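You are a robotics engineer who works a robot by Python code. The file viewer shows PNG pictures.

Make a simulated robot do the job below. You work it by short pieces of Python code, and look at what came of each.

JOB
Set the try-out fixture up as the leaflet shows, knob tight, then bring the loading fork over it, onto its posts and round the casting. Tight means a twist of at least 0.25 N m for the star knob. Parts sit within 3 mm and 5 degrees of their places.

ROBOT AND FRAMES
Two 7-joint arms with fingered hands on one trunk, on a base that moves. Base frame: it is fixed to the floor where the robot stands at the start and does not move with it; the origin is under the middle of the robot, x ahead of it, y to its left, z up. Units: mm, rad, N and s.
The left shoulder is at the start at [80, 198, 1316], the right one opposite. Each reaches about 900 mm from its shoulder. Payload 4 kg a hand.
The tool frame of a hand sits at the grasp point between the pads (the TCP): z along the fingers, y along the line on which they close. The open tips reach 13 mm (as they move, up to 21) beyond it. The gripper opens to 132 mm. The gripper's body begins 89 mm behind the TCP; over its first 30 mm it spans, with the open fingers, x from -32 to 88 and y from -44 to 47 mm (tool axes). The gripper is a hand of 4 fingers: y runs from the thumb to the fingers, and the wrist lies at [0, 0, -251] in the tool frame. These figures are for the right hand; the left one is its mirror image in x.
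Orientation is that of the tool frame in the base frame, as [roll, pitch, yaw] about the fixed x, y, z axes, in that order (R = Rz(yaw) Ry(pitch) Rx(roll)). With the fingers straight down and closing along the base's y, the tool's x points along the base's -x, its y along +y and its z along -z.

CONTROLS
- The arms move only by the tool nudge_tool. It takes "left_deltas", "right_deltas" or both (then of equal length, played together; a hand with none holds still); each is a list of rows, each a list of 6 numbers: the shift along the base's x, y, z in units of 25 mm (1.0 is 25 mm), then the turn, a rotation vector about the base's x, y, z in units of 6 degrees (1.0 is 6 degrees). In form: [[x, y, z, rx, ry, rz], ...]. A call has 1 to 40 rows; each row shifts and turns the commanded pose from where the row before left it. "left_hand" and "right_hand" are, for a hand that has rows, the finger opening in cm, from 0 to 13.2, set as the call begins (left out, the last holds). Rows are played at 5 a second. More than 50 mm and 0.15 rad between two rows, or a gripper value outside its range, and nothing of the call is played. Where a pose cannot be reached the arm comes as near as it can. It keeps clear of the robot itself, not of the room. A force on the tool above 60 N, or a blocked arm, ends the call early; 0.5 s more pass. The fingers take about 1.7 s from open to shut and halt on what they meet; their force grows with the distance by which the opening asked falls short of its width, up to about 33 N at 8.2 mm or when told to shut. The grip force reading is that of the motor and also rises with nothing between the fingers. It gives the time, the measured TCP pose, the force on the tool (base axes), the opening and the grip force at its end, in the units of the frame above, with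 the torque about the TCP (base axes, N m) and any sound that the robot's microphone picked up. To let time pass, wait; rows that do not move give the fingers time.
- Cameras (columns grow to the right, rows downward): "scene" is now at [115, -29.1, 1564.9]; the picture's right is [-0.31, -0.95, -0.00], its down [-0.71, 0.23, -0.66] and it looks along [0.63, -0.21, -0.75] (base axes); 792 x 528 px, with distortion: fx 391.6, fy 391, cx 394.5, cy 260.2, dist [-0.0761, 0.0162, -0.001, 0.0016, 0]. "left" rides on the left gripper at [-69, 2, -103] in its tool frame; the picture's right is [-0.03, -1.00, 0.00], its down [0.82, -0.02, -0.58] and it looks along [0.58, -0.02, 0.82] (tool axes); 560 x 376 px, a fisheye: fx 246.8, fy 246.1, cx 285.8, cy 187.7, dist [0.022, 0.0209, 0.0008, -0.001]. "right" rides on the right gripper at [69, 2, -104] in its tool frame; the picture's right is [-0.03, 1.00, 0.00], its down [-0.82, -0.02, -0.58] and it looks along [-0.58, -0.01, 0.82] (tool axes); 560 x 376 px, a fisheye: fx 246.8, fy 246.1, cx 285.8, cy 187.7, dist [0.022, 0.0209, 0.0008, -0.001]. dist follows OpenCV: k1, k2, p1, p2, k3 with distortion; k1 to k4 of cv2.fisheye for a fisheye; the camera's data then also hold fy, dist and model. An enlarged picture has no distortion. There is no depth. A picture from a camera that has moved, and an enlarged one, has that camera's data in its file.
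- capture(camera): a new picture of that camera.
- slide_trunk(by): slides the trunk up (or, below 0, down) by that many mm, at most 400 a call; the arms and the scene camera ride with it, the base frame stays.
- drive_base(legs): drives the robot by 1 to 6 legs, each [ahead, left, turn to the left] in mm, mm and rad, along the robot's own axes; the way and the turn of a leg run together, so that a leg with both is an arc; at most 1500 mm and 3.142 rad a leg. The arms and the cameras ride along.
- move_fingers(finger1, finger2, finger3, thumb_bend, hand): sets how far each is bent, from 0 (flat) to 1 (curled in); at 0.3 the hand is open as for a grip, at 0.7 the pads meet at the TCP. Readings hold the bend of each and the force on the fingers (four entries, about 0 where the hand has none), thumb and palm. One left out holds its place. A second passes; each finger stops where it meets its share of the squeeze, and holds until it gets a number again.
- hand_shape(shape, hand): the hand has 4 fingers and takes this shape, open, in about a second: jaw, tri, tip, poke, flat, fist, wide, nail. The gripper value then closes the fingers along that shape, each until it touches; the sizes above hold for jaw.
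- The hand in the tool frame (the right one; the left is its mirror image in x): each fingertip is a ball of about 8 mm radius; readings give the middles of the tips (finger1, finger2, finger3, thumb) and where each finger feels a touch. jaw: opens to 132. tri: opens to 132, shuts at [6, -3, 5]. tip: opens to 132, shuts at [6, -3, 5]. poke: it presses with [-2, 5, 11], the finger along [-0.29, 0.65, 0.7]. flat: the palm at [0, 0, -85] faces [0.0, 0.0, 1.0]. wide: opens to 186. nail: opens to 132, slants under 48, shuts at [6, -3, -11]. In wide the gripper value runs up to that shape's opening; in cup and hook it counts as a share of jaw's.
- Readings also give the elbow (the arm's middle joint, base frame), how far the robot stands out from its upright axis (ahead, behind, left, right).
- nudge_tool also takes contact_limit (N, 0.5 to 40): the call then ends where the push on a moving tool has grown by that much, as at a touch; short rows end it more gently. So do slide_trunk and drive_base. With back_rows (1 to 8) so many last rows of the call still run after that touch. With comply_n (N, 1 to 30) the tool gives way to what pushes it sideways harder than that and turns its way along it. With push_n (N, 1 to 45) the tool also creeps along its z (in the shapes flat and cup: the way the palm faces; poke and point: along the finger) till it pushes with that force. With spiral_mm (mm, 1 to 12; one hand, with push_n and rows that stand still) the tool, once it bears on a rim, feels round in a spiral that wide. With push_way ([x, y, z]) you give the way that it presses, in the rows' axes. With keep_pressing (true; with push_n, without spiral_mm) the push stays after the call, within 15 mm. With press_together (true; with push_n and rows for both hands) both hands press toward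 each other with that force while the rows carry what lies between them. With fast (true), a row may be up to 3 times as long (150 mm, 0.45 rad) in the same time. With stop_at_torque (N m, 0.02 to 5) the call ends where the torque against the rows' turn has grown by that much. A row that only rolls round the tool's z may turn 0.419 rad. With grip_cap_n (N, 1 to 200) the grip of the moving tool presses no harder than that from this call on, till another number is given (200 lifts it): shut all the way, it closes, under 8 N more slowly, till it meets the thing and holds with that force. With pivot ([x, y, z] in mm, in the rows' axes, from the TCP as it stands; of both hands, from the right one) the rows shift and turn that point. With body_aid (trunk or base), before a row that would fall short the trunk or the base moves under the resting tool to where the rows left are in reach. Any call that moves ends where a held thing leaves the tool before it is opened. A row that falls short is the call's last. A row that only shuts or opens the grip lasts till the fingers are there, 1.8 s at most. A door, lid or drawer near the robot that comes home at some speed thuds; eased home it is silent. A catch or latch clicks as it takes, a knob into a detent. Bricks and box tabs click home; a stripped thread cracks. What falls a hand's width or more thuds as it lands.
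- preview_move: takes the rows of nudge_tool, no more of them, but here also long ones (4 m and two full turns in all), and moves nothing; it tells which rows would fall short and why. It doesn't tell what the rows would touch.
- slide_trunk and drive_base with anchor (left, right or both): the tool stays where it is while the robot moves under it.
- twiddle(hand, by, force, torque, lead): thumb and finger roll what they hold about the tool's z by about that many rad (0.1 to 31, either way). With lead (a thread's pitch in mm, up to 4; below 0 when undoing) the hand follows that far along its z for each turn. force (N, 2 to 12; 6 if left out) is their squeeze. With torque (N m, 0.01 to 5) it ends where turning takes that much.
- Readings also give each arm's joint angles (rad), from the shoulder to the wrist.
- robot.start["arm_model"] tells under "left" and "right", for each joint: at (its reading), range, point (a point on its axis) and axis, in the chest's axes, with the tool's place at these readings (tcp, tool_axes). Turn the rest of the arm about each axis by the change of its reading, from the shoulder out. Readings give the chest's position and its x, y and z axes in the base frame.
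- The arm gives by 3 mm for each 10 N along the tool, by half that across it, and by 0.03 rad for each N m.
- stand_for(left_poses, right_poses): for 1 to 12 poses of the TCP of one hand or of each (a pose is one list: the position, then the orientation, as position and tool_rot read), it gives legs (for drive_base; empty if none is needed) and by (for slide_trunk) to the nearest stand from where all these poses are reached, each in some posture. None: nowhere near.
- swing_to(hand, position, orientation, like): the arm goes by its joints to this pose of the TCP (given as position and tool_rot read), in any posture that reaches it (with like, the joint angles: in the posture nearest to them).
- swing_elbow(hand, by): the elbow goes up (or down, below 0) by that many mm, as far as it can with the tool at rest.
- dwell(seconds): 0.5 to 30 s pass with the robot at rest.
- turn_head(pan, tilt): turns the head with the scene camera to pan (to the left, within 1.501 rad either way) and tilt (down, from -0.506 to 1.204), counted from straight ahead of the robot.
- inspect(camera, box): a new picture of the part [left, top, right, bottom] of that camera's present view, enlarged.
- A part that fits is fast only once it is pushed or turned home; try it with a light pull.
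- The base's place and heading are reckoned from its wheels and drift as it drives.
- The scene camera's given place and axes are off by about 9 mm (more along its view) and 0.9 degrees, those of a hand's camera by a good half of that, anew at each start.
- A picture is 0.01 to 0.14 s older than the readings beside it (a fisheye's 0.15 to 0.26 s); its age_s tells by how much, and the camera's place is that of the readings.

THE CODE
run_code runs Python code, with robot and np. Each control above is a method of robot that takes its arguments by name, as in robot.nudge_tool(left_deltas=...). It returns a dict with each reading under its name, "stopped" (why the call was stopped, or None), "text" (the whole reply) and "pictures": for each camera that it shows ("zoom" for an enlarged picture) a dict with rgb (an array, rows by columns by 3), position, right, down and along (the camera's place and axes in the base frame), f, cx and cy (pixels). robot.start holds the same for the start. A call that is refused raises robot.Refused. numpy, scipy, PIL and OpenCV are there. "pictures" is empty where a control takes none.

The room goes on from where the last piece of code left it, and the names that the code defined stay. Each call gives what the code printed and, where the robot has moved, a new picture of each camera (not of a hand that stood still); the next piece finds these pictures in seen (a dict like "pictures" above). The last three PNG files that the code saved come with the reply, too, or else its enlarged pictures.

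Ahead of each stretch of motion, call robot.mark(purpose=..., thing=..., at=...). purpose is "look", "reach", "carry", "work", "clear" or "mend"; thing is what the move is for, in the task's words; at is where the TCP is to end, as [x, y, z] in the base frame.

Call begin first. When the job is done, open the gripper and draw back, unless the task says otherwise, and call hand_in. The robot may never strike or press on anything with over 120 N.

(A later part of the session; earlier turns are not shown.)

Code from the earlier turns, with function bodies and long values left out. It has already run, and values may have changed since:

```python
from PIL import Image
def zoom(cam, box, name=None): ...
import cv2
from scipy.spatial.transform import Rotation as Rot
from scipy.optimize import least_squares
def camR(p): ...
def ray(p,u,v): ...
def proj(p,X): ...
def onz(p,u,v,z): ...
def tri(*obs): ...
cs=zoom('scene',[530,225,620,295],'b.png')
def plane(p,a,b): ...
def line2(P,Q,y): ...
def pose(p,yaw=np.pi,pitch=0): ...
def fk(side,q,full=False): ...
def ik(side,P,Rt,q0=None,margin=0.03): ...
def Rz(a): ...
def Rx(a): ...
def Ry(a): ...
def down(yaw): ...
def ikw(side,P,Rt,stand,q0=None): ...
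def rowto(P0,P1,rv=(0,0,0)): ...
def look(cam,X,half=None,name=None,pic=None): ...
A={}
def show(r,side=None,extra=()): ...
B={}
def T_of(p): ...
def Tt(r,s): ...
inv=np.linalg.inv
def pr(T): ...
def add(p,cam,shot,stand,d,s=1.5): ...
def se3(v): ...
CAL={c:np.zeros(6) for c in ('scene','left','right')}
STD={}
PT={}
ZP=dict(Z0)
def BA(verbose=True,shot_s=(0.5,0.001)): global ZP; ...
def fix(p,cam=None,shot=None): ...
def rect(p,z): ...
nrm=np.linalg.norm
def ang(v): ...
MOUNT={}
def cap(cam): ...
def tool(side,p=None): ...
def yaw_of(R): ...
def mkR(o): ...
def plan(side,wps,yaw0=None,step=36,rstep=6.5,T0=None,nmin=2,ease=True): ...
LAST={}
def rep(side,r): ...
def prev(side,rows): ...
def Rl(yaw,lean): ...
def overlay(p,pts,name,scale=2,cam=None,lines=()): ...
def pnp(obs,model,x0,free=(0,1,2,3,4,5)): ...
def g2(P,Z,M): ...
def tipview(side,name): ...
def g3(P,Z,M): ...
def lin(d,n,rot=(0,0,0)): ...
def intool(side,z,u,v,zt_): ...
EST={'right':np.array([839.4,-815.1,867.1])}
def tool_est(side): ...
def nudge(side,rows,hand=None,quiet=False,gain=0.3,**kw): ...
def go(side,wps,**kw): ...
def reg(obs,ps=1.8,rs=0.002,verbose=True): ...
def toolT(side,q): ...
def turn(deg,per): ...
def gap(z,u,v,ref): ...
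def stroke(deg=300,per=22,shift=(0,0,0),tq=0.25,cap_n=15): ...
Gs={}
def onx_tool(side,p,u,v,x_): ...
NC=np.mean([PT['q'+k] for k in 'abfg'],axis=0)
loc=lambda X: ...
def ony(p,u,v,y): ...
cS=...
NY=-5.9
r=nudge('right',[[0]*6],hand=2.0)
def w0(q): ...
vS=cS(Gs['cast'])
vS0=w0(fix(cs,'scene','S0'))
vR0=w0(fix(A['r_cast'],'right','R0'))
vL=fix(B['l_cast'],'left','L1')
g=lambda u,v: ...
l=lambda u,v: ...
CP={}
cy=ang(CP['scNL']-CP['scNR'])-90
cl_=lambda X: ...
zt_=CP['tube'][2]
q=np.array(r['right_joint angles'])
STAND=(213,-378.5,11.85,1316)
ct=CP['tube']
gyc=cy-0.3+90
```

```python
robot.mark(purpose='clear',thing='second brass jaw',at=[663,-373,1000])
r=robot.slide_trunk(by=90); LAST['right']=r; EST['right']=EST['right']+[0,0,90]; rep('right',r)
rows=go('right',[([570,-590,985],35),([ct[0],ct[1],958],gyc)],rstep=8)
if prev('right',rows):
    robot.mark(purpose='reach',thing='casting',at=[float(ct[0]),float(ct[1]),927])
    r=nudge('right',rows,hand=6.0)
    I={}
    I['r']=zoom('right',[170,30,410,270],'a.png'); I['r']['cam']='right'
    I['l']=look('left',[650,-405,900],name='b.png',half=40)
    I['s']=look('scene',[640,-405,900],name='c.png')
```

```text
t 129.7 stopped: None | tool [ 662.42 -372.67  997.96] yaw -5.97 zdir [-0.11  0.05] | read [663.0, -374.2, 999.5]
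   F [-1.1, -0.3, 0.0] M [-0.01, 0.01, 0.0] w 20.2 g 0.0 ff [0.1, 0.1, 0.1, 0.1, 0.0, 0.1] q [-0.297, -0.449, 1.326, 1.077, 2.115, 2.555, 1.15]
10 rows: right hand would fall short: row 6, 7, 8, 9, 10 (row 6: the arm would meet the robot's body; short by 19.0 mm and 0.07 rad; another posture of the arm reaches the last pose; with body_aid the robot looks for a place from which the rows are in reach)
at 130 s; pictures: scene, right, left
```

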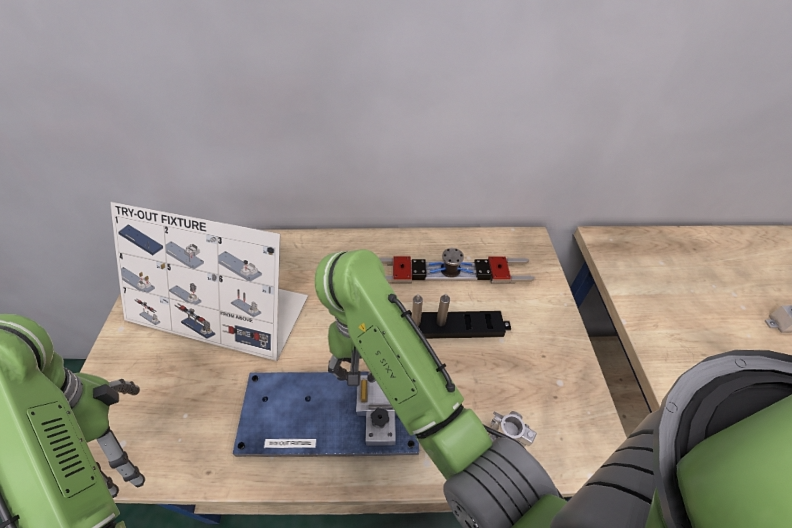

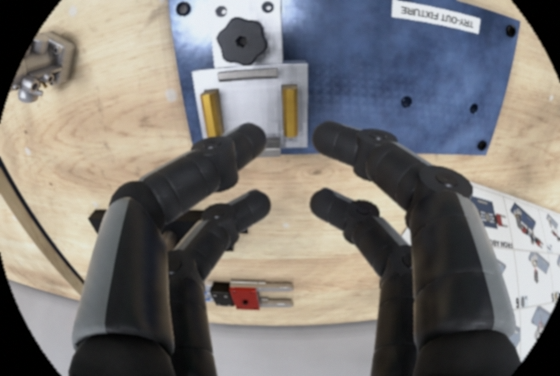

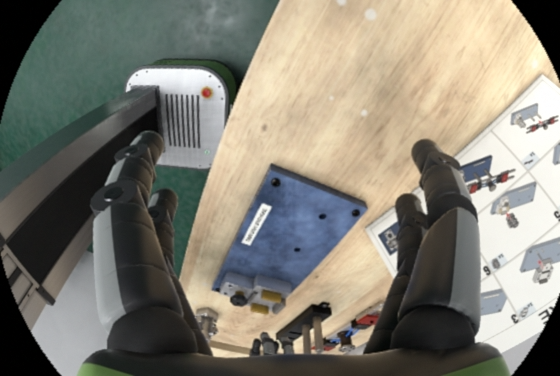

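```python
print(r['chest position'],r['right_elbow'])
for cz in (1404,1430):
  for nm,P_,y in (('pick',[ct[0],ct[1],927],gyc),('above',[ct[0],ct[1],958],gyc),('mid',[600,-600,990],55),('mid2',[650,-520,1000],65),('now',[662,-373,999],-6)):
    qq,e=ikw('right',P_,down(y),STAND[:3]+(cz,),[0.5,0.6,0.0,2.0,1.8,2.86,-0.8]); print(cz,nm,qq,round(e,1),'elbow z',round(fk('right',qq,True)[2][3][2]+cz))
P0=EST['right']
for tg in ([600,-637,958],[630,-637,958],[660,-637,958],[600,-637,927],[630,-637,927]):
    rows=go('right',[([(tg[0]+670)/2,-540,985],30),(tg,gyc)],rstep=8); print(tg,end=' '); prev('right',rows)
```

```text
[214.9, -379.8, 1400.5] [399.0, -520.4, 1171.1]
1404 pick [ 0.57 -0.18 -0.19  2.41  1.88  2.82 -0.89] 0.0 elbow z 1069
1404 above [ 0.57 -0.61  0.64  2.02  1.87  2.83 -0.9 ] 0.0 elbow z 1100
1404 mid [ 0.37 -0.69  1.06  1.68  1.87  2.83 -0.82] 0.0 elbow z 1132
1404 mid2 [ 0.1  -0.55  1.14  1.47  1.87  2.83 -0.72] 0.0 elbow z 1142
1404 now [-0.29 -0.28  1.    1.33  1.87  2.83  0.91] 0.0 elbow z 1141
1430 pick [ 0.57 -0.19 -0.22  2.36  2.11  2.56 -0.66] 0.0 elbow z 1097
1430 above [ 0.57 -0.33  0.11  2.27  1.87  2.83 -0.9 ] 0.0 elbow z 1100
1430 mid [ 0.37 -0.54  0.78  1.82  1.87  2.83 -0.82] 0.0 elbow z 1132
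1430 mid2 [ 0.1  -0.43  0.87  1.61  1.87  2.83 -0.72] 0.0 elbow z 1142
1430 now [-0.29 -0.16  0.71  1.5   1.87  2.83  0.91] 0.0 elbow z 1141
[600, -637, 958] 10 rows: right hand would fall short: row 6 (row 6: the arm would meet the robot's body; short by 16.0 mm and 0.052 rad; another posture of the arm reaches the last pose; with body_aid the robot looks for a place from which the rows are in reach)
[630, -637, 958] 9 rows: right hand would fall short: row 6 (row 6: the arm would meet the robot's body; short by 36.0 mm and 0.122 rad; another posture of the arm reaches the last pose; with body_aid the robot looks for a place from which the rows are in reach)
[660, -637, 958] 9 rows: every row is in reach
[600, -637, 927] 10 rows: right hand would fall short: row 6 (row 6: the arm would meet the robot's body; short by 25.0 mm and 0.087 rad; another posture of the arm reaches the last pose; with body_aid the robot looks for a place from which the rows are in reach)
[630, -637, 927] 10 rows: right hand would fall short: row 6 (row 6: the arm would meet the robot's body; short by 22.0 mm and 0.07 rad; another posture of the arm reaches the last pose; with body_aid the robot looks for a place from which the rows are in reach)
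at 130 s; pictures: scene
```

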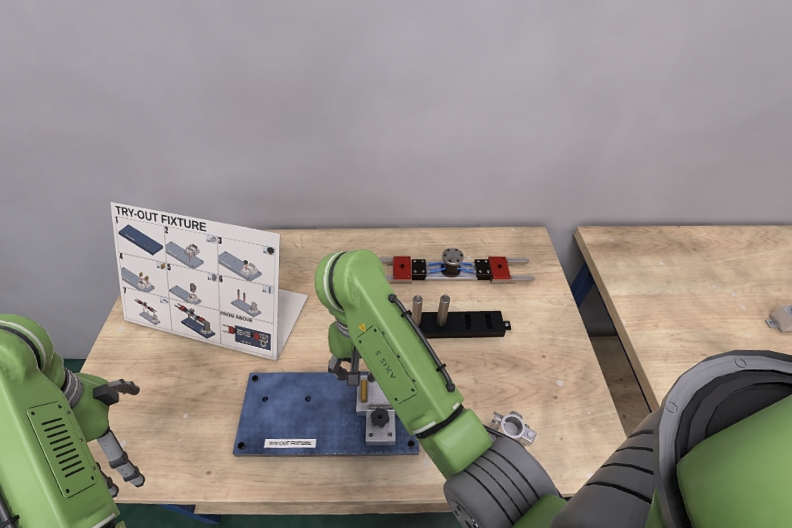

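```python
robot.mark(purpose='reach',thing='casting',at=[float(ct[0]),float(ct[1]),927])
r=robot.drive_base(legs=[[-115,0,0]]); LAST['right']=r; rep('right',r); print(r['robot x, y, heading'],r['chest position'])
EST['right']=0.5*(tool('right')[:3,3]+r['right_position'])
I={}
I['s']=look('scene',[620,-410,880],name='a.png')
I['sc']=look('scene',[546,-637,900],name='b.png')
I['r']=look('right',[640,-405,890],name='c.png',half=80)
```

```text
t 131.6 stopped: None | tool [ 546.58 -398.24  999.58] yaw -5.97 zdir [0.25 0.13] | read [546.3, -397.8, 1000.7]
   F [0.1, -0.1, -0.6] M [0.0, -0.02, -0.01] w 20.2 g 0.0 ff [0.0, 0.1, 0.0, 0.0, 0.0, 0.0] q [-0.297, -0.447, 1.326, 1.075, 2.115, 2.555, 1.15]
[99.7, -402.5, 0.204] [98.0, -402.3, 1400.9]
at 132 s; pictures: scene, right, left, a.png, b.png, c.png
```

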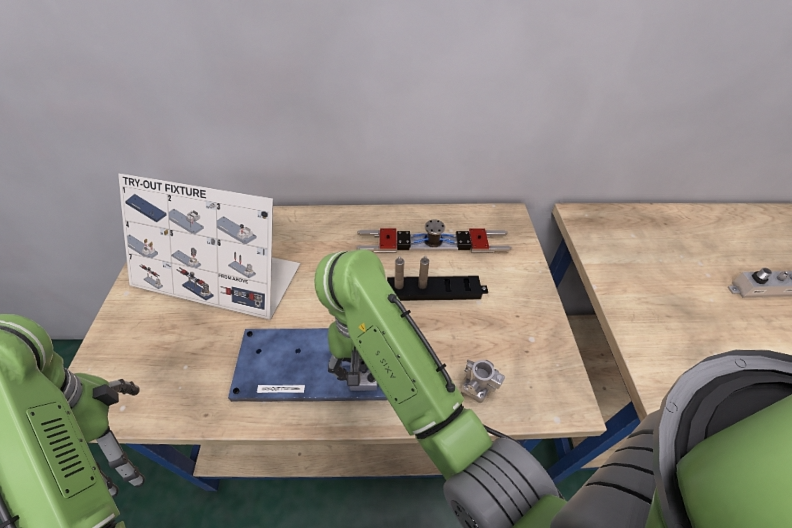

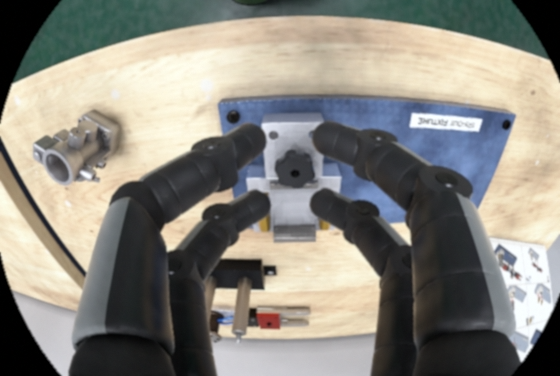

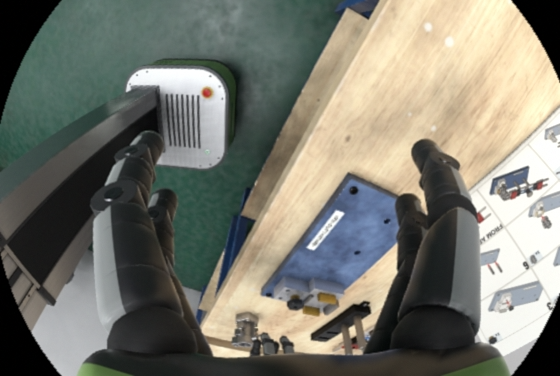

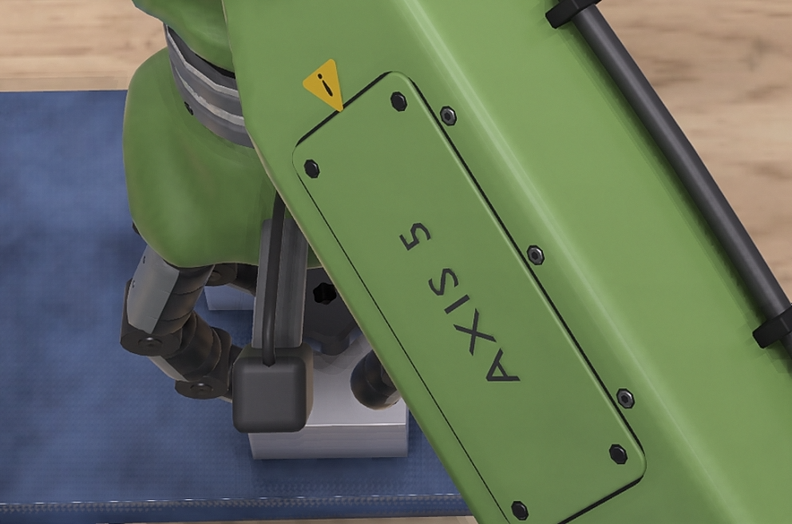

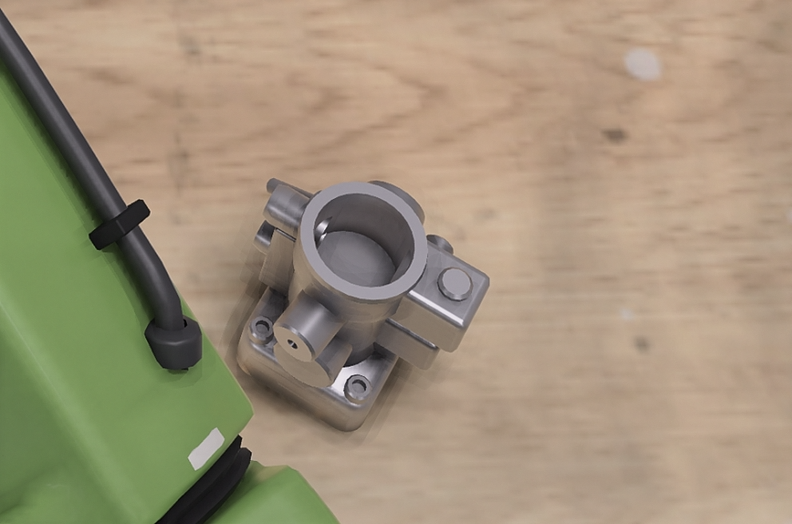

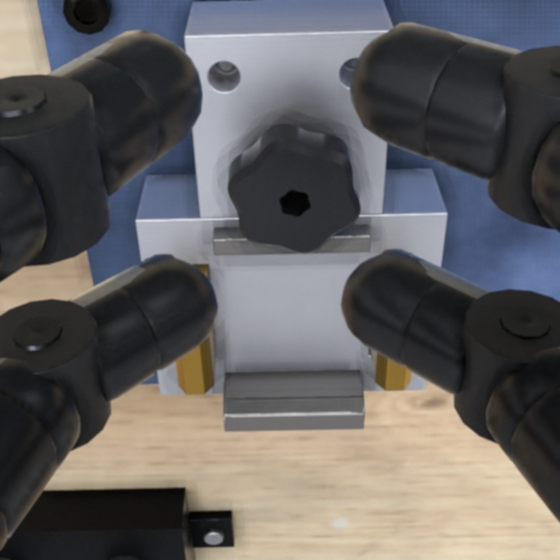

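```python
for k in CP: PT['c_'+k]=CP[k]
c1=reg([(I['sc'],{'c_tube':(363,241),'c_scNL':(262,328),'c_scNR':(358,387),'c_boss':(293,344),'c_blk':(456,283)}),(cap('scene'),{'phole1':(259,351),'phole2':(298,351)})],ps=5,rs=0.001)
c2=reg([(I['r'],{'qb':(136,219),'qf':(447,213),'qhL':(224,76),'qa':(160,393),'rsL':(214,538)})],ps=5)
Tr=toolT('right',c2(I['r'])); print(Tr[:3,3],EST['right'])
```

```text
reg scene shift(world) [0.97 0.48 0.22] rot [-0.    0.   -0.01] rms px 0.5
reg right shift(world) [1.9  0.56 0.12] rot [-0.01  0.02 -0.03] rms px 0.4
[ 548.49 -397.65  999.7 ] [ 546.44 -398.02 1000.14]
at 132 s; pictures: none, as the robot has not moved
```

```python
EST['right']=Tr[:3,3].copy()
rows=go('right',[([565,-530,988],22),([ct[0],ct[1],958],gyc)],rstep=8)
T=np.eye(4); T[:3,3]=[ct[0],ct[1],958]; T[:3,:3]=down(gyc)
T2=T.copy(); T2[2,3]=927
rows3=plan('right',[([ct[0]+2,ct[1],950],gyc),([595,-560,995],62),([NC[0]-3,NC[1]-30,1010],82),([NC[0],NC[1],1003],84)],T0=T2)
if prev('right',rows+lin([0,0,-31],2)+rows3+lin([0,0,-30],2)):
    r=nudge('right',rows,hand=6.0)
    I['r2']=zoom('right',[170,30,410,270],'a.png'); I['r2']['cam']='right'
    I['l2']=look('left',[650,-405,900],name='b.png',half=35)
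    I['s2']=look('scene',[640,-405,900],name='c.png')
```

```text
23 rows: every row is in reach
t 134.4 stopped: None | tool [ 547.5  -636.88  957.04] yaw 47.88 zdir [-0.2  -0.23] | read [545.7, -637.5, 958.4]
   F [-0.2, 0.4, -0.1] M [-0.01, 0.0, 0.0] w 59.4 g 0.0 ff [0.1, 0.1, 0.0, 0.0, 0.0, 0.0] q [0.379, -0.744, 1.487, 1.047, 2.327, 2.251, -0.246]
   > right joints allow a turn about the tool's z of: [3.665, 0.0]
   est [ 546.39 -637.36  957.92]
at 134 s; pictures: scene, right, left, a.png, b.png, c.png
```

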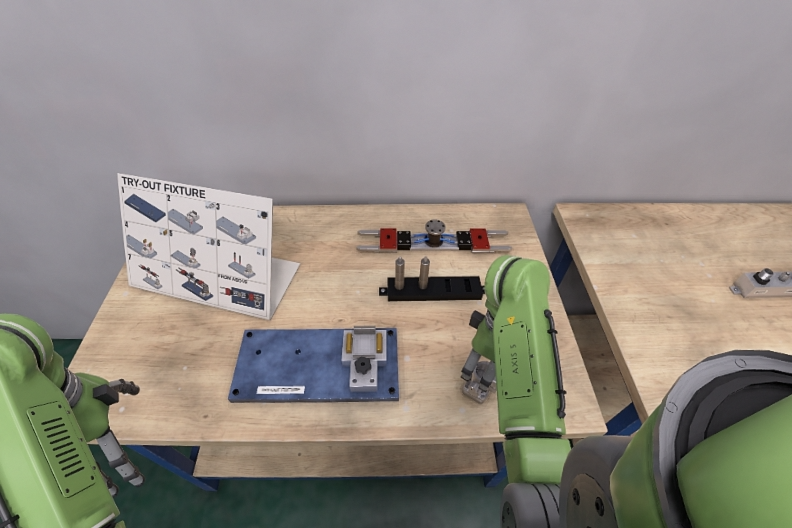

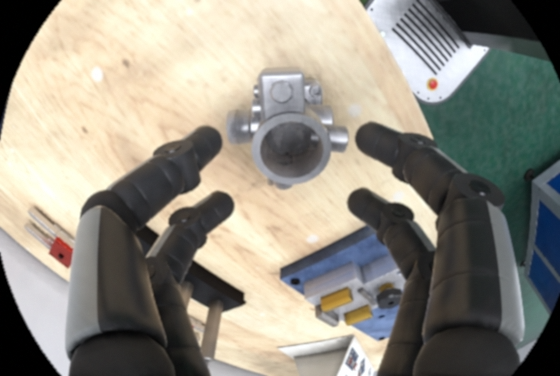

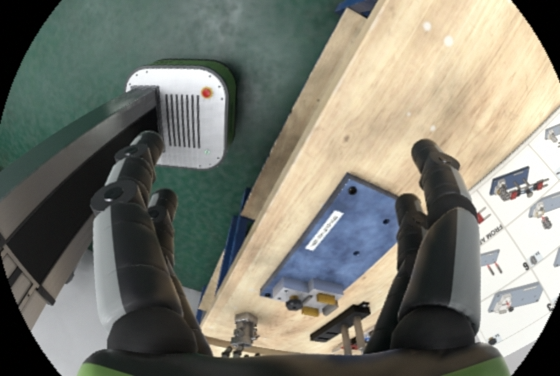

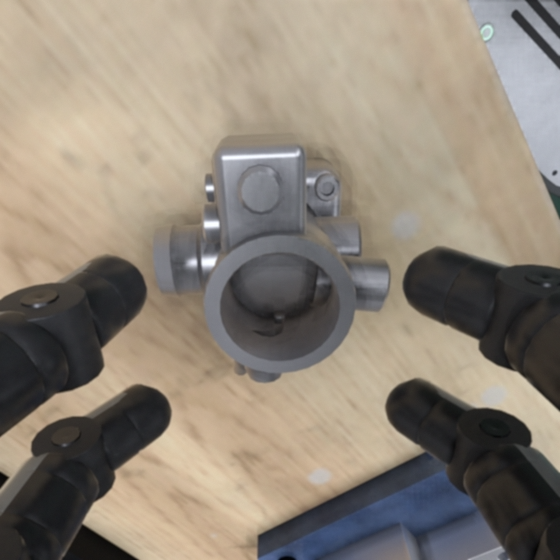

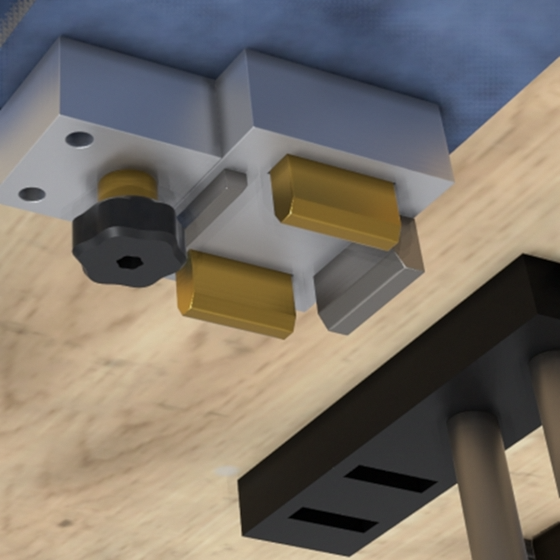

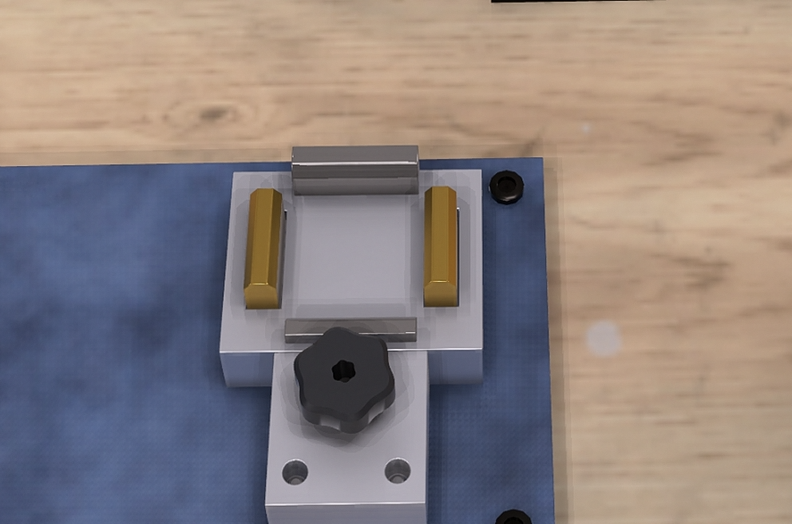

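```python
def circ(q,uvs,z):
    P=np.array([onz(q,*uv,z)[:2] for uv in uvs]); s=least_squares(lambda x:nrm(P-x[:2],axis=1)-x[2],np.r_[P.mean(0),10]); return s.x
c2=reg([(I['r2'],{'c_blk':(260,188),'c_scNR':(326,186),'pFR':(259,535),'c_tube':(280,306)})],ps=3); fr=c2(I['r2']); Tr=toolT('right',fr)
cc=circ(fr,[(204,300),(356,300),(280,234),(281,372)],ct[2]); print(cc,Tr[:3,3],yaw_of(Tr[:3,:3]))
print('block edges',ang(onz(fr,304,232,929)-onz(fr,304,152,929)),ang(onz(fr,218,154,929)-onz(fr,303,151,929))+90)
EST['right']=Tr[:3,3].copy()
rows=go('right',[([cc[0],cc[1],927.5],gyc)],step=12)
r=nudge('right',rows,hand=5.0)
r=nudge('right',[[0]*6]*2,hand=0,grip_cap_n=24)
I['r3']=zoom('right',[190,50,390,250],'a.png'); I['r3']['cam']='right'
```

```text
reg right shift(world) [-1.06 -1.31  6.88] rot [-0.14 -0.06  0.05] rms px 5.0
[ 547.89 -635.46   23.46] [ 546.68 -638.07  964.07] 47.8036260662268
block edges 48.621453389619184 47.95464258570086
t 135.8 stopped: None | tool [ 547.   -634.48  922.1 ] yaw 47.41 zdir [-0.04  0.15] | read [547.7, -634.3, 921.1]
   F [-0.6, -0.3, -0.3] M [0.02, 0.03, 0.01] w 50.1 g 0.1 ff [0.1, 0.0, 0.0, 0.0, 0.0, 0.0] q [0.377, -0.696, 1.363, 1.058, 2.403, 2.14, -0.166]
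   > right joints allow a turn about the tool's z of: [3.491, -0.524]
   est [ 547.73 -635.14  921.6 ]
t 137.3 stopped: None | tool [ 546.77 -634.33  922.31] yaw 47.41 zdir [-0.    0.12] | read [547.6, -634.2, 921.3]
   F [-0.3, 0.2, 0.3] M [-0.02, -0.04, -0.01] w 35.2 g 0.0 ff [0.2, 0.1, 0.0, 0.0, 0.0, 0.0] q [0.377, -0.698, 1.365, 1.059, 2.403, 2.14, -0.166]
   > left_mean force: [0.2, 0.01, -0.08]
   > right_mean force: [0.12, -0.11, 0.04]
   > right joints allow a turn about the tool's z of: [3.491, -0.524]
   est [ 547.73 -635.14  921.6 ]
at 137 s; pictures: scene, right, a.png
```

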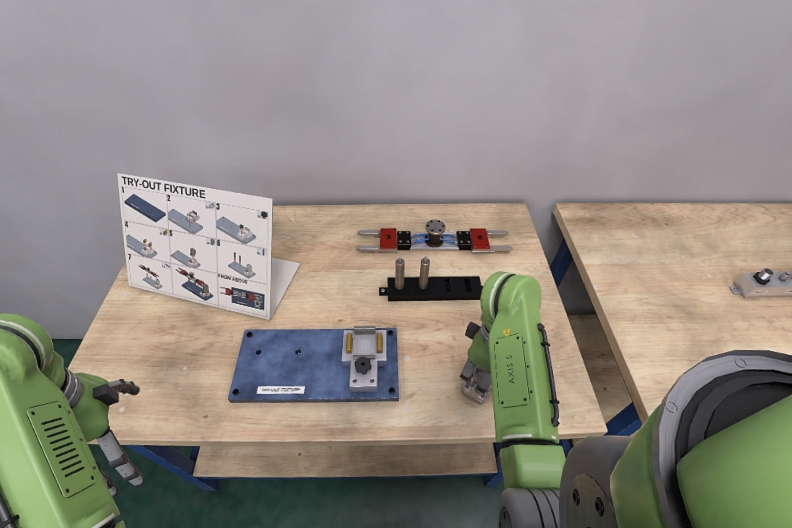

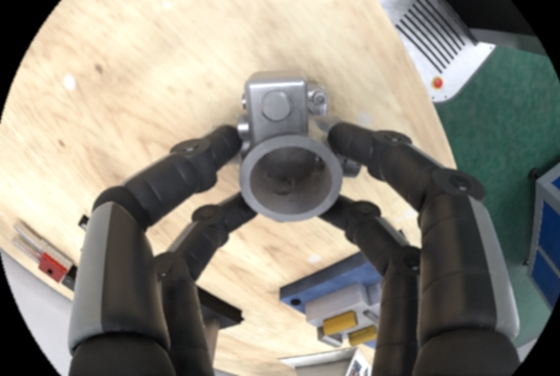

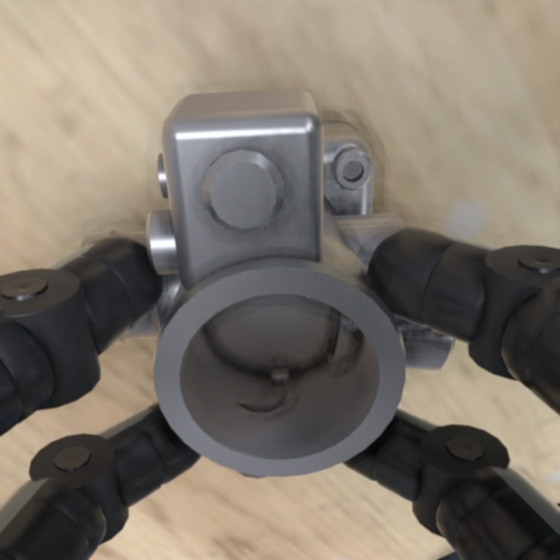

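```python
def toolpic(side,z):
    T=MOUNT[side]@se3(CAL[side]); q=dict(z); q.update(position=T[:3,3],right=T[:3,0],down=T[:3,1],along=T[:3,2]); return q
tp=toolpic('right',I['r3']); rim=[(154,362),(405,358),(280,258),(280,475)]
for z_ in (-12,-10,-8,-6): print(z_,circ(tp,rim,z_))
tp2=toolpic('right',I['r2'])
for z_ in (24,26,28): print(z_,circ(tp2,[(204,300),(356,300),(280,234),(281,372)],z_))
print(r['right_fingertips'])
CM={k:cl_(CP[k]) for k in CP}
x,Tc=pnp([(fix(I['r3']),{'blk':(243,194),'scNR':(353,169),'tube':(280,371)})],CM,[ct[0],ct[1],ZP['table'],cy,0,0],free=(0,1,2,3))
```

```text
-12 [ 5.24 -0.14 21.89]
-10 [ 3.9  -0.14 22.41]
-8 [ 2.56 -0.13 22.93]
-6 [ 1.22 -0.12 23.44]
24 [ 1.54  0.79 21.89]
26 [ 0.54  0.81 22.25]
28 [-0.46  0.83 22.61]
[[18.4, 24.5, 5.1], [-17.9, 17.4, 5.0], [-17.4, -23.9, 4.4], [19.8, -27.9, 5.9]]
fit [ 545.15 -635.77  838.22  -40.91    0.      0.  ] rms px 1.03 max 2.1
at 137 s; pictures: none, as the robot has not moved
```

```python
T=tool('right'); d=T[:3,:3]@[3.9,0,0]; d[2]=6.0
r=nudge('right',[[0]*6],hand=4.6,quiet=True)
r=nudge('right',lin(d,2))
I['r4']=zoom('right',[190,50,390,250],'b.png'); I['r4']['cam']='right'
```

```text
t 140.7 stopped: None | tool [ 545.   -638.38  927.05] yaw 47.26 zdir [0.   0.06] | read [545.1, -638.2, 926.7]
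   F [0.1, -0.4, 0.0] M [-0.01, 0.0, 0.0] w 46.3 g 0.1 ff [0.0, 0.0, 0.0, 0.0, 0.1, 0.1] q [0.386, -0.714, 1.384, 1.066, 2.393, 2.157, -0.185]
   > right joints allow a turn about the tool's z of: [3.665, -0.349]
   est [ 545.08 -638.09  927.38]
at 141 s; pictures: scene, right, b.png
```

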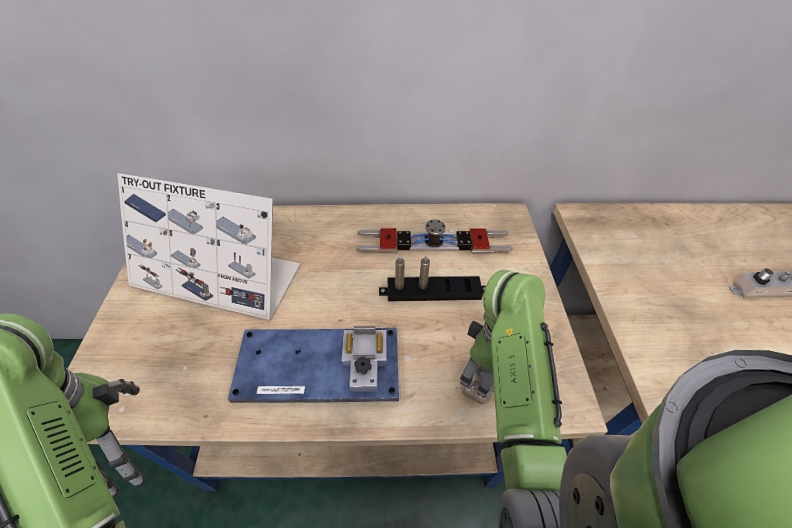

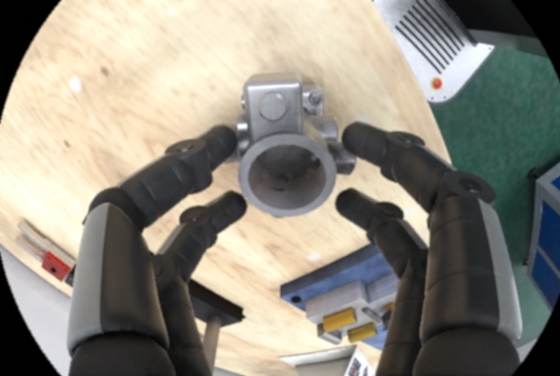

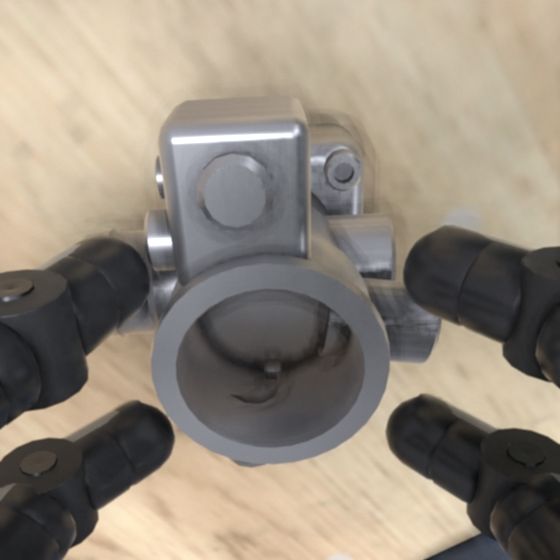

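```python
tp=toolpic('right',I['r4']); rim=[(152,355),(389,355),(272,256),(272,463)]
for z_ in (-6,-4.5,-3): print(z_,circ(tp,rim,z_))
cc=circ(tp,rim,-4.5); T=tool('right'); d=T[:3,:3]@[cc[0],cc[1],0]
r=nudge('right',lin(d,1)+[[0]*6]*7,hand=0,grip_cap_n=24)
print(r['right_fingertips'])
I['r5']=zoom('right',[190,50,390,250],'b.png'); I['r5']['cam']='right'
```

```text
-6 [ 3.11 -1.73 21.94]
-4.5 [ 2.14 -1.75 22.31]
-3 [ 1.16 -1.77 22.67]
t 142.4 stopped: None | tool [ 545.46 -639.45  926.98] yaw 47.32 zdir [0.18 0.15] | read [545.9, -639.3, 927.3]
   F [0.8, 0.2, 0.5] M [0.02, -0.11, -0.01] w 29.6 g 22.5 ff [23.4, 17.9, 19.8, 0.1, 32.4, 0.1] q [0.394, -0.716, 1.384, 1.068, 2.395, 2.154, -0.192]
   > left_mean force: [-0.01, -0.08, 0.0]
   > right_mean force: [-0.08, -0.03, 0.26]
   > right_touch: [[16.3, 14.2, 4.1], [-13.7, 10.1, 4.9], [-16.3, -16.1, 11.7], [18.7, -19.5, 3.4]]
   > right joints allow a turn about the tool's z of: [3.665, -0.349]
   est [ 545.14 -640.41  927.31]
[[17.6, 17.6, 4.3], [-17.9, 13.4, 2.0], [-18.4, -17.6, 3.6], [18.0, -22.7, 3.6]]
at 142 s; pictures: scene, right, b.png
```

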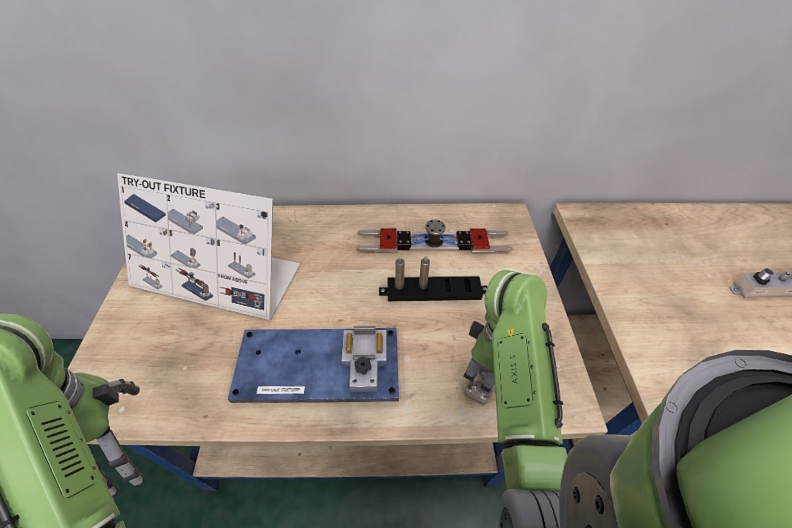

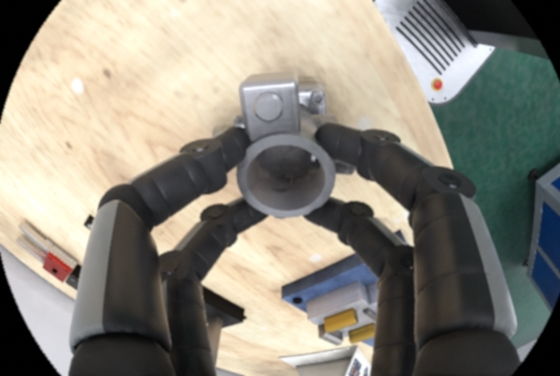

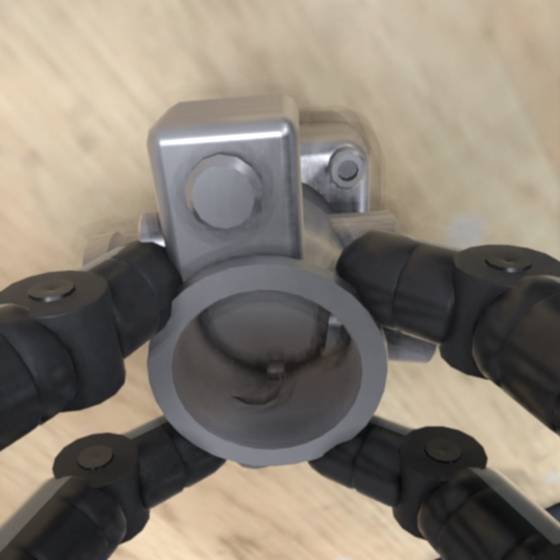

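```python
P=EST['right']
rows=go('right',[(P+[3,0,25],gyc),([595,-560,998],62),([NC[0]-3,NC[1]-35,1012],81),([NC[0],NC[1],1003],84)])
if prev('right',rows):
    robot.mark(purpose='carry',thing='casting',at=[float(NC[0]),float(NC[1]),974])
    r=nudge('right',rows)
    I['r6']=zoom('right',[190,30,400,240],'a.png'); I['r6']['cam']='right'
    I['l6']=look('left',[655,-405,935],name='b.png',half=38)
    I['s6']=look('scene',[650,-405,935],name='c.png')
```

```text
10 rows: every row is in reach
t 145.0 stopped: None | tool [ 655.39 -404.39 1003.17] yaw 83.90 zdir [ 0.15 -0.21] | read [657.9, -404.2, 1004.4]
   F [0.2, 0.4, -1.8] M [0.03, 0.0, 0.03] w 29.2 g 23.8 ff [26.2, 18.3, 19.3, 0.0, 33.5, 0.2] q [-0.178, -0.031, 1.264, 0.606, 2.278, 2.325, -0.368]
   > right_touch: [[15.6, 14.0, 4.4], [-14.0, 10.4, 4.7], [-15.8, -16.5, 12.9], [18.4, -19.6, 3.1]]
   > right joints allow a turn about the tool's z of: [3.665, -2.793]
   est [ 657.51 -405.09 1003.24]
at 145 s; pictures: scene, right, a.png, b.png, c.png
```

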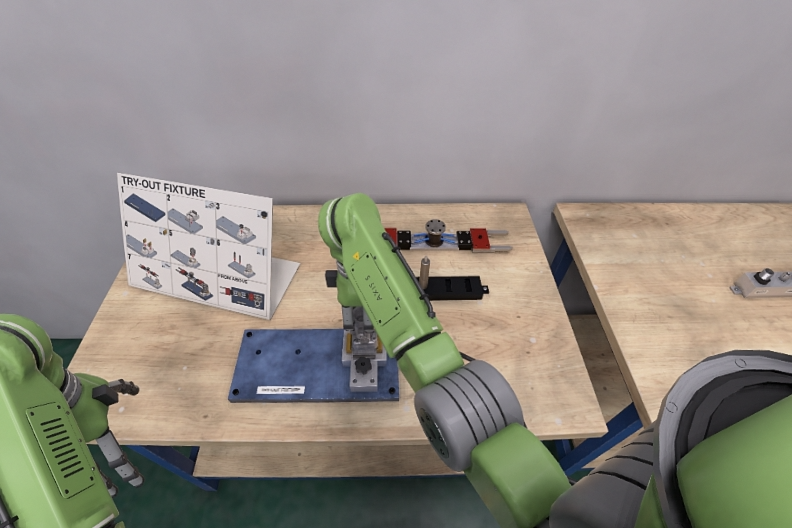

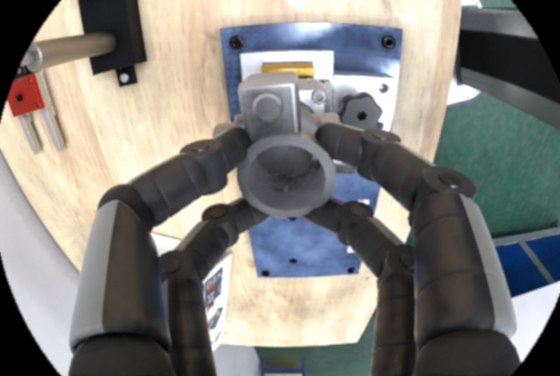

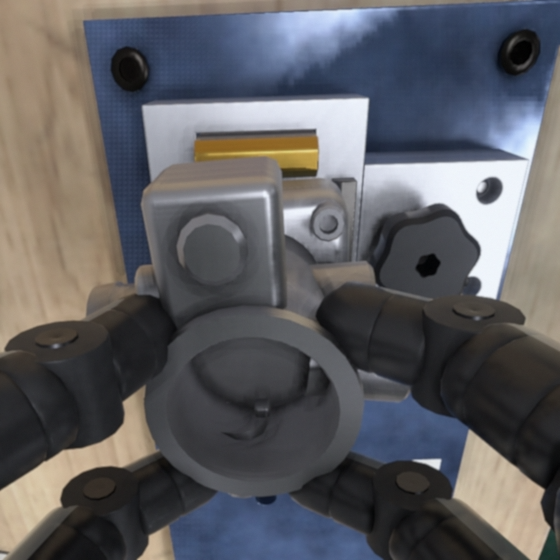

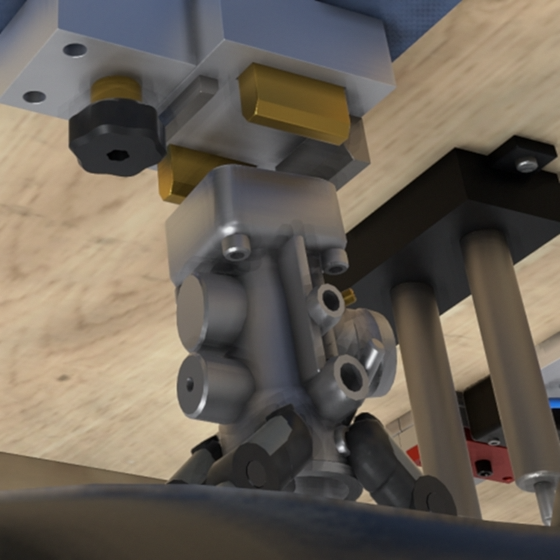

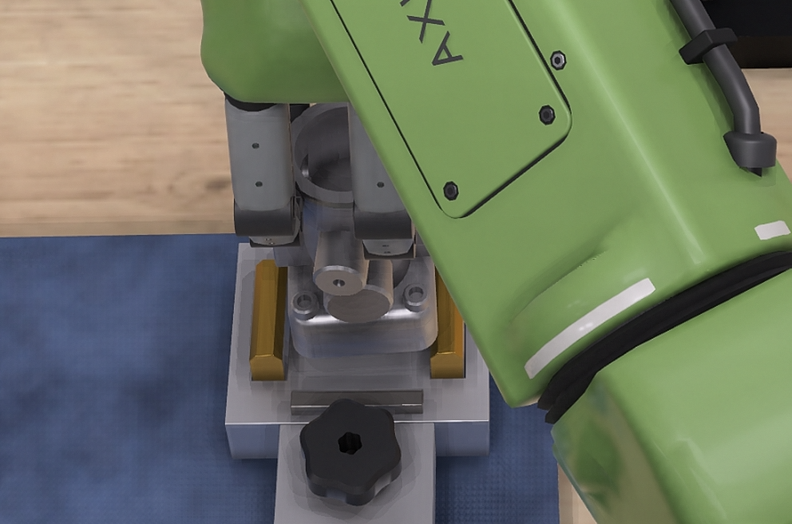

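```python
cr=reg([(I['r6'],{'pFR':(84,20),'qa':(143,104),'qb':(369,98),'qhL':(489,190)})],ps=3); fr=cr(I['r6'])
cl=reg([(I['l6'],{'qf':(223,38),'qg':(396,86),'qhR':(74,49),'qhL':(34,97),'rsL':(528,165)})],ps=3); fl=cl(I['l6'])
cs_=reg([(I['s6'],{'qf':(226,422),'qb':(489,420),'qg':(238,244)})],ps=2); fs=cs_(I['s6'])
Tr=toolT('right',fr); print('tool',Tr[:3,3],yaw_of(Tr[:3,:3]))
for k,ob in {'scNL':[(fl,236,252),(fs,304,302)],'scNR':[(fr,328,221),(fs,414,292)],'boss':[(fl,190,384),(fs,338,283)]}.items():
    X,e=tri(*ob); print(k,loc(X),e,CM[k])
obs=[(fr,{'blk':(210,254),'scNR':(328,221)}),(fl,{'scNL':(236,252),'scFL':(337,266),'boss':(190,384),'lb':(351,376)}),(fs,{'scNL':(304,302),'scNR':(414,292),'boss':(338,283)})]
x,Tc=pnp(obs,CM,[NC[0],NC[1],918,NY,0,0])
print('foot centre (nest axes)',loc(Tc[:3,3]),'yaw off',x[3]-NY)
im=I['r6']['rgb'].copy()
for th in np.arange(0,360,10):
    u,v=proj(fr,Tc[:3,:3]@[22*np.cos(np.radians(th)),22*np.sin(np.radians(th)),88.8]+Tc[:3,3]); cv2.circle(im,(int(u+.5),int(v+.5)),1,(255,0,0),-1)
Image.fromarray(im).save('a.png')
def footline(q,z,name,Tc):
    im=z['rgb'].copy()
    for h in (0,22):
        pts=[]
        for cx_,cy_,a0 in ((20,20,0),(-20,20,90),(-20,-20,180),(20,-20,270)):
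            for a in np.radians(a0+np.array([0,22,45,67,90])): pts.append([cx_+6*np.cos(a),cy_+6*np.sin(a),h])
        for p_ in pts:
            u,v=proj(q,Tc[:3,:3]@p_+Tc[:3,3]); cv2.circle(im,(int(u+.5),int(v+.5)),1,(255,0,0),-1)
    Image.fromarray(im).save(name)
footline(fl,I['l6'],'b.png',Tc); footline(fs,I['s6'],'c.png',Tc)
```

```text
reg right shift(world) [ 2.02  0.41 -0.21] rot [-0.    0.01 -0.04] rms px 0.6
reg left shift(world) [ 1.44  1.43 -1.63] rot [0.03 0.02 0.01] rms px 0.5
reg scene shift(world) [0.01 0.13 0.28] rot [0.02 0.   0.02] rms px 0.5
tool [ 657.41 -403.99 1002.96] 83.9393846285138
scNL [-21.29  16.2   57.62] [0.1, 0.1] [-19.64  19.25  27.99]
scNR [-19.   -22.68  58.9 ] [0.4, 0.4] [-19.64 -19.8   27.89]
boss [-35.17   1.81  94.5 ] [0.4, 0.4] [-35.72   4.47  63.16]
fit [ 655.82 -407.81  918.94   -2.99   -1.2     2.69] rms px 1.15 max 1.9
foot centre (nest axes) [-1.8  -2.58 29.59] yaw off 2.9055399379113527
at 145 s; pictures: a.png, b.png, c.png
```

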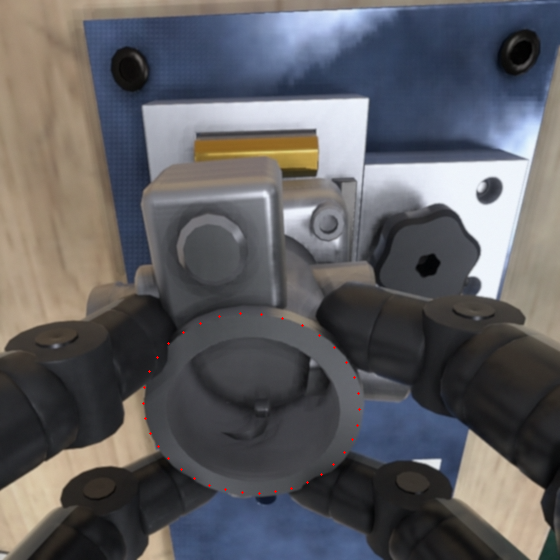

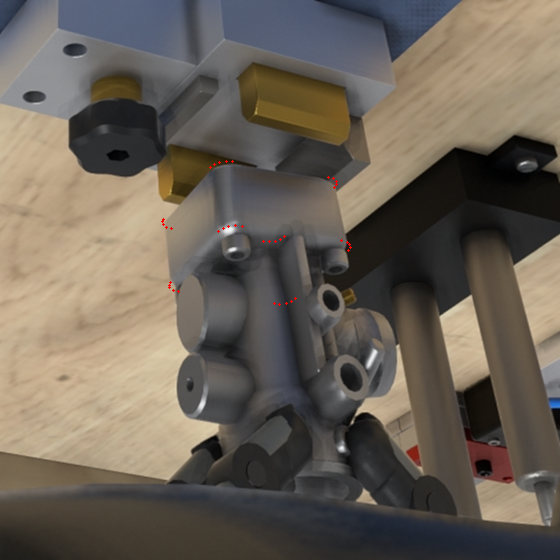

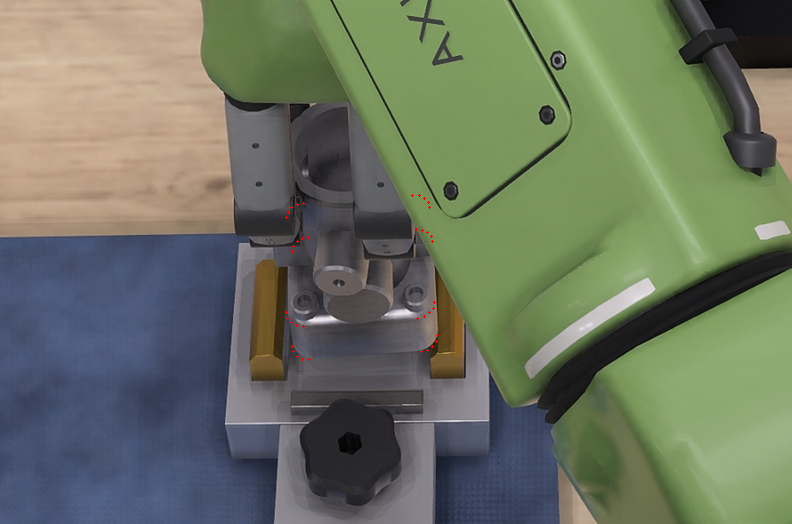

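```python
def deltarows(Tnew,Told,n):
    return lin(Tnew[:3,3]-Told[:3,3],n,Rot.from_matrix(Tnew[:3,:3]@Told[:3,:3].T).as_rotvec(degrees=True))
Td=np.eye(4); Td[:3,:3]=Rz(NY); Td[:3,3]=NC+[0,0,18.5]
Tn_=Td@inv(Tc)@Tr; rows=deltarows(Tn_,Tr,3); print(Tn_[:3,3]-Tr[:3,3])
EST['right']=Tr[:3,3].copy()
r=nudge('right',rows)
I['r7']=zoom('right',[190,30,400,240],'a.png'); I['r7']['cam']='right'
I['l7']=look('left',[655,-405,925],name='b.png',half=32)
I['s7']=look('scene',[650,-405,925],name='c.png')
```

```text
[ -1.78   0.74 -11.05]
t 146.1 stopped: None | tool [ 655.7  -402.48  991.39] yaw 81.12 zdir [2.66 0.75] | read [657.2, -404.4, 992.3]
   F [-0.4, 0.9, -3.1] M [0.04, 0.02, 0.03] w 29.2 g 23.7 ff [26.7, 18.5, 19.3, 0.1, 35.9, 0.1] q [-0.18, -0.091, 1.236, 0.702, 2.325, 2.253, -0.271]
   > right_touch: [[15.9, 14.3, 3.8], [-14.0, 9.9, 5.2], [-16.1, -16.0, 12.9], [17.9, -20.3, 2.9]]
   > right joints allow a turn about the tool's z of: [3.665, -2.793]
   est [ 655.87 -403.31  991.89]
at 146 s; pictures: scene, right, a.png, b.png, c.png
```

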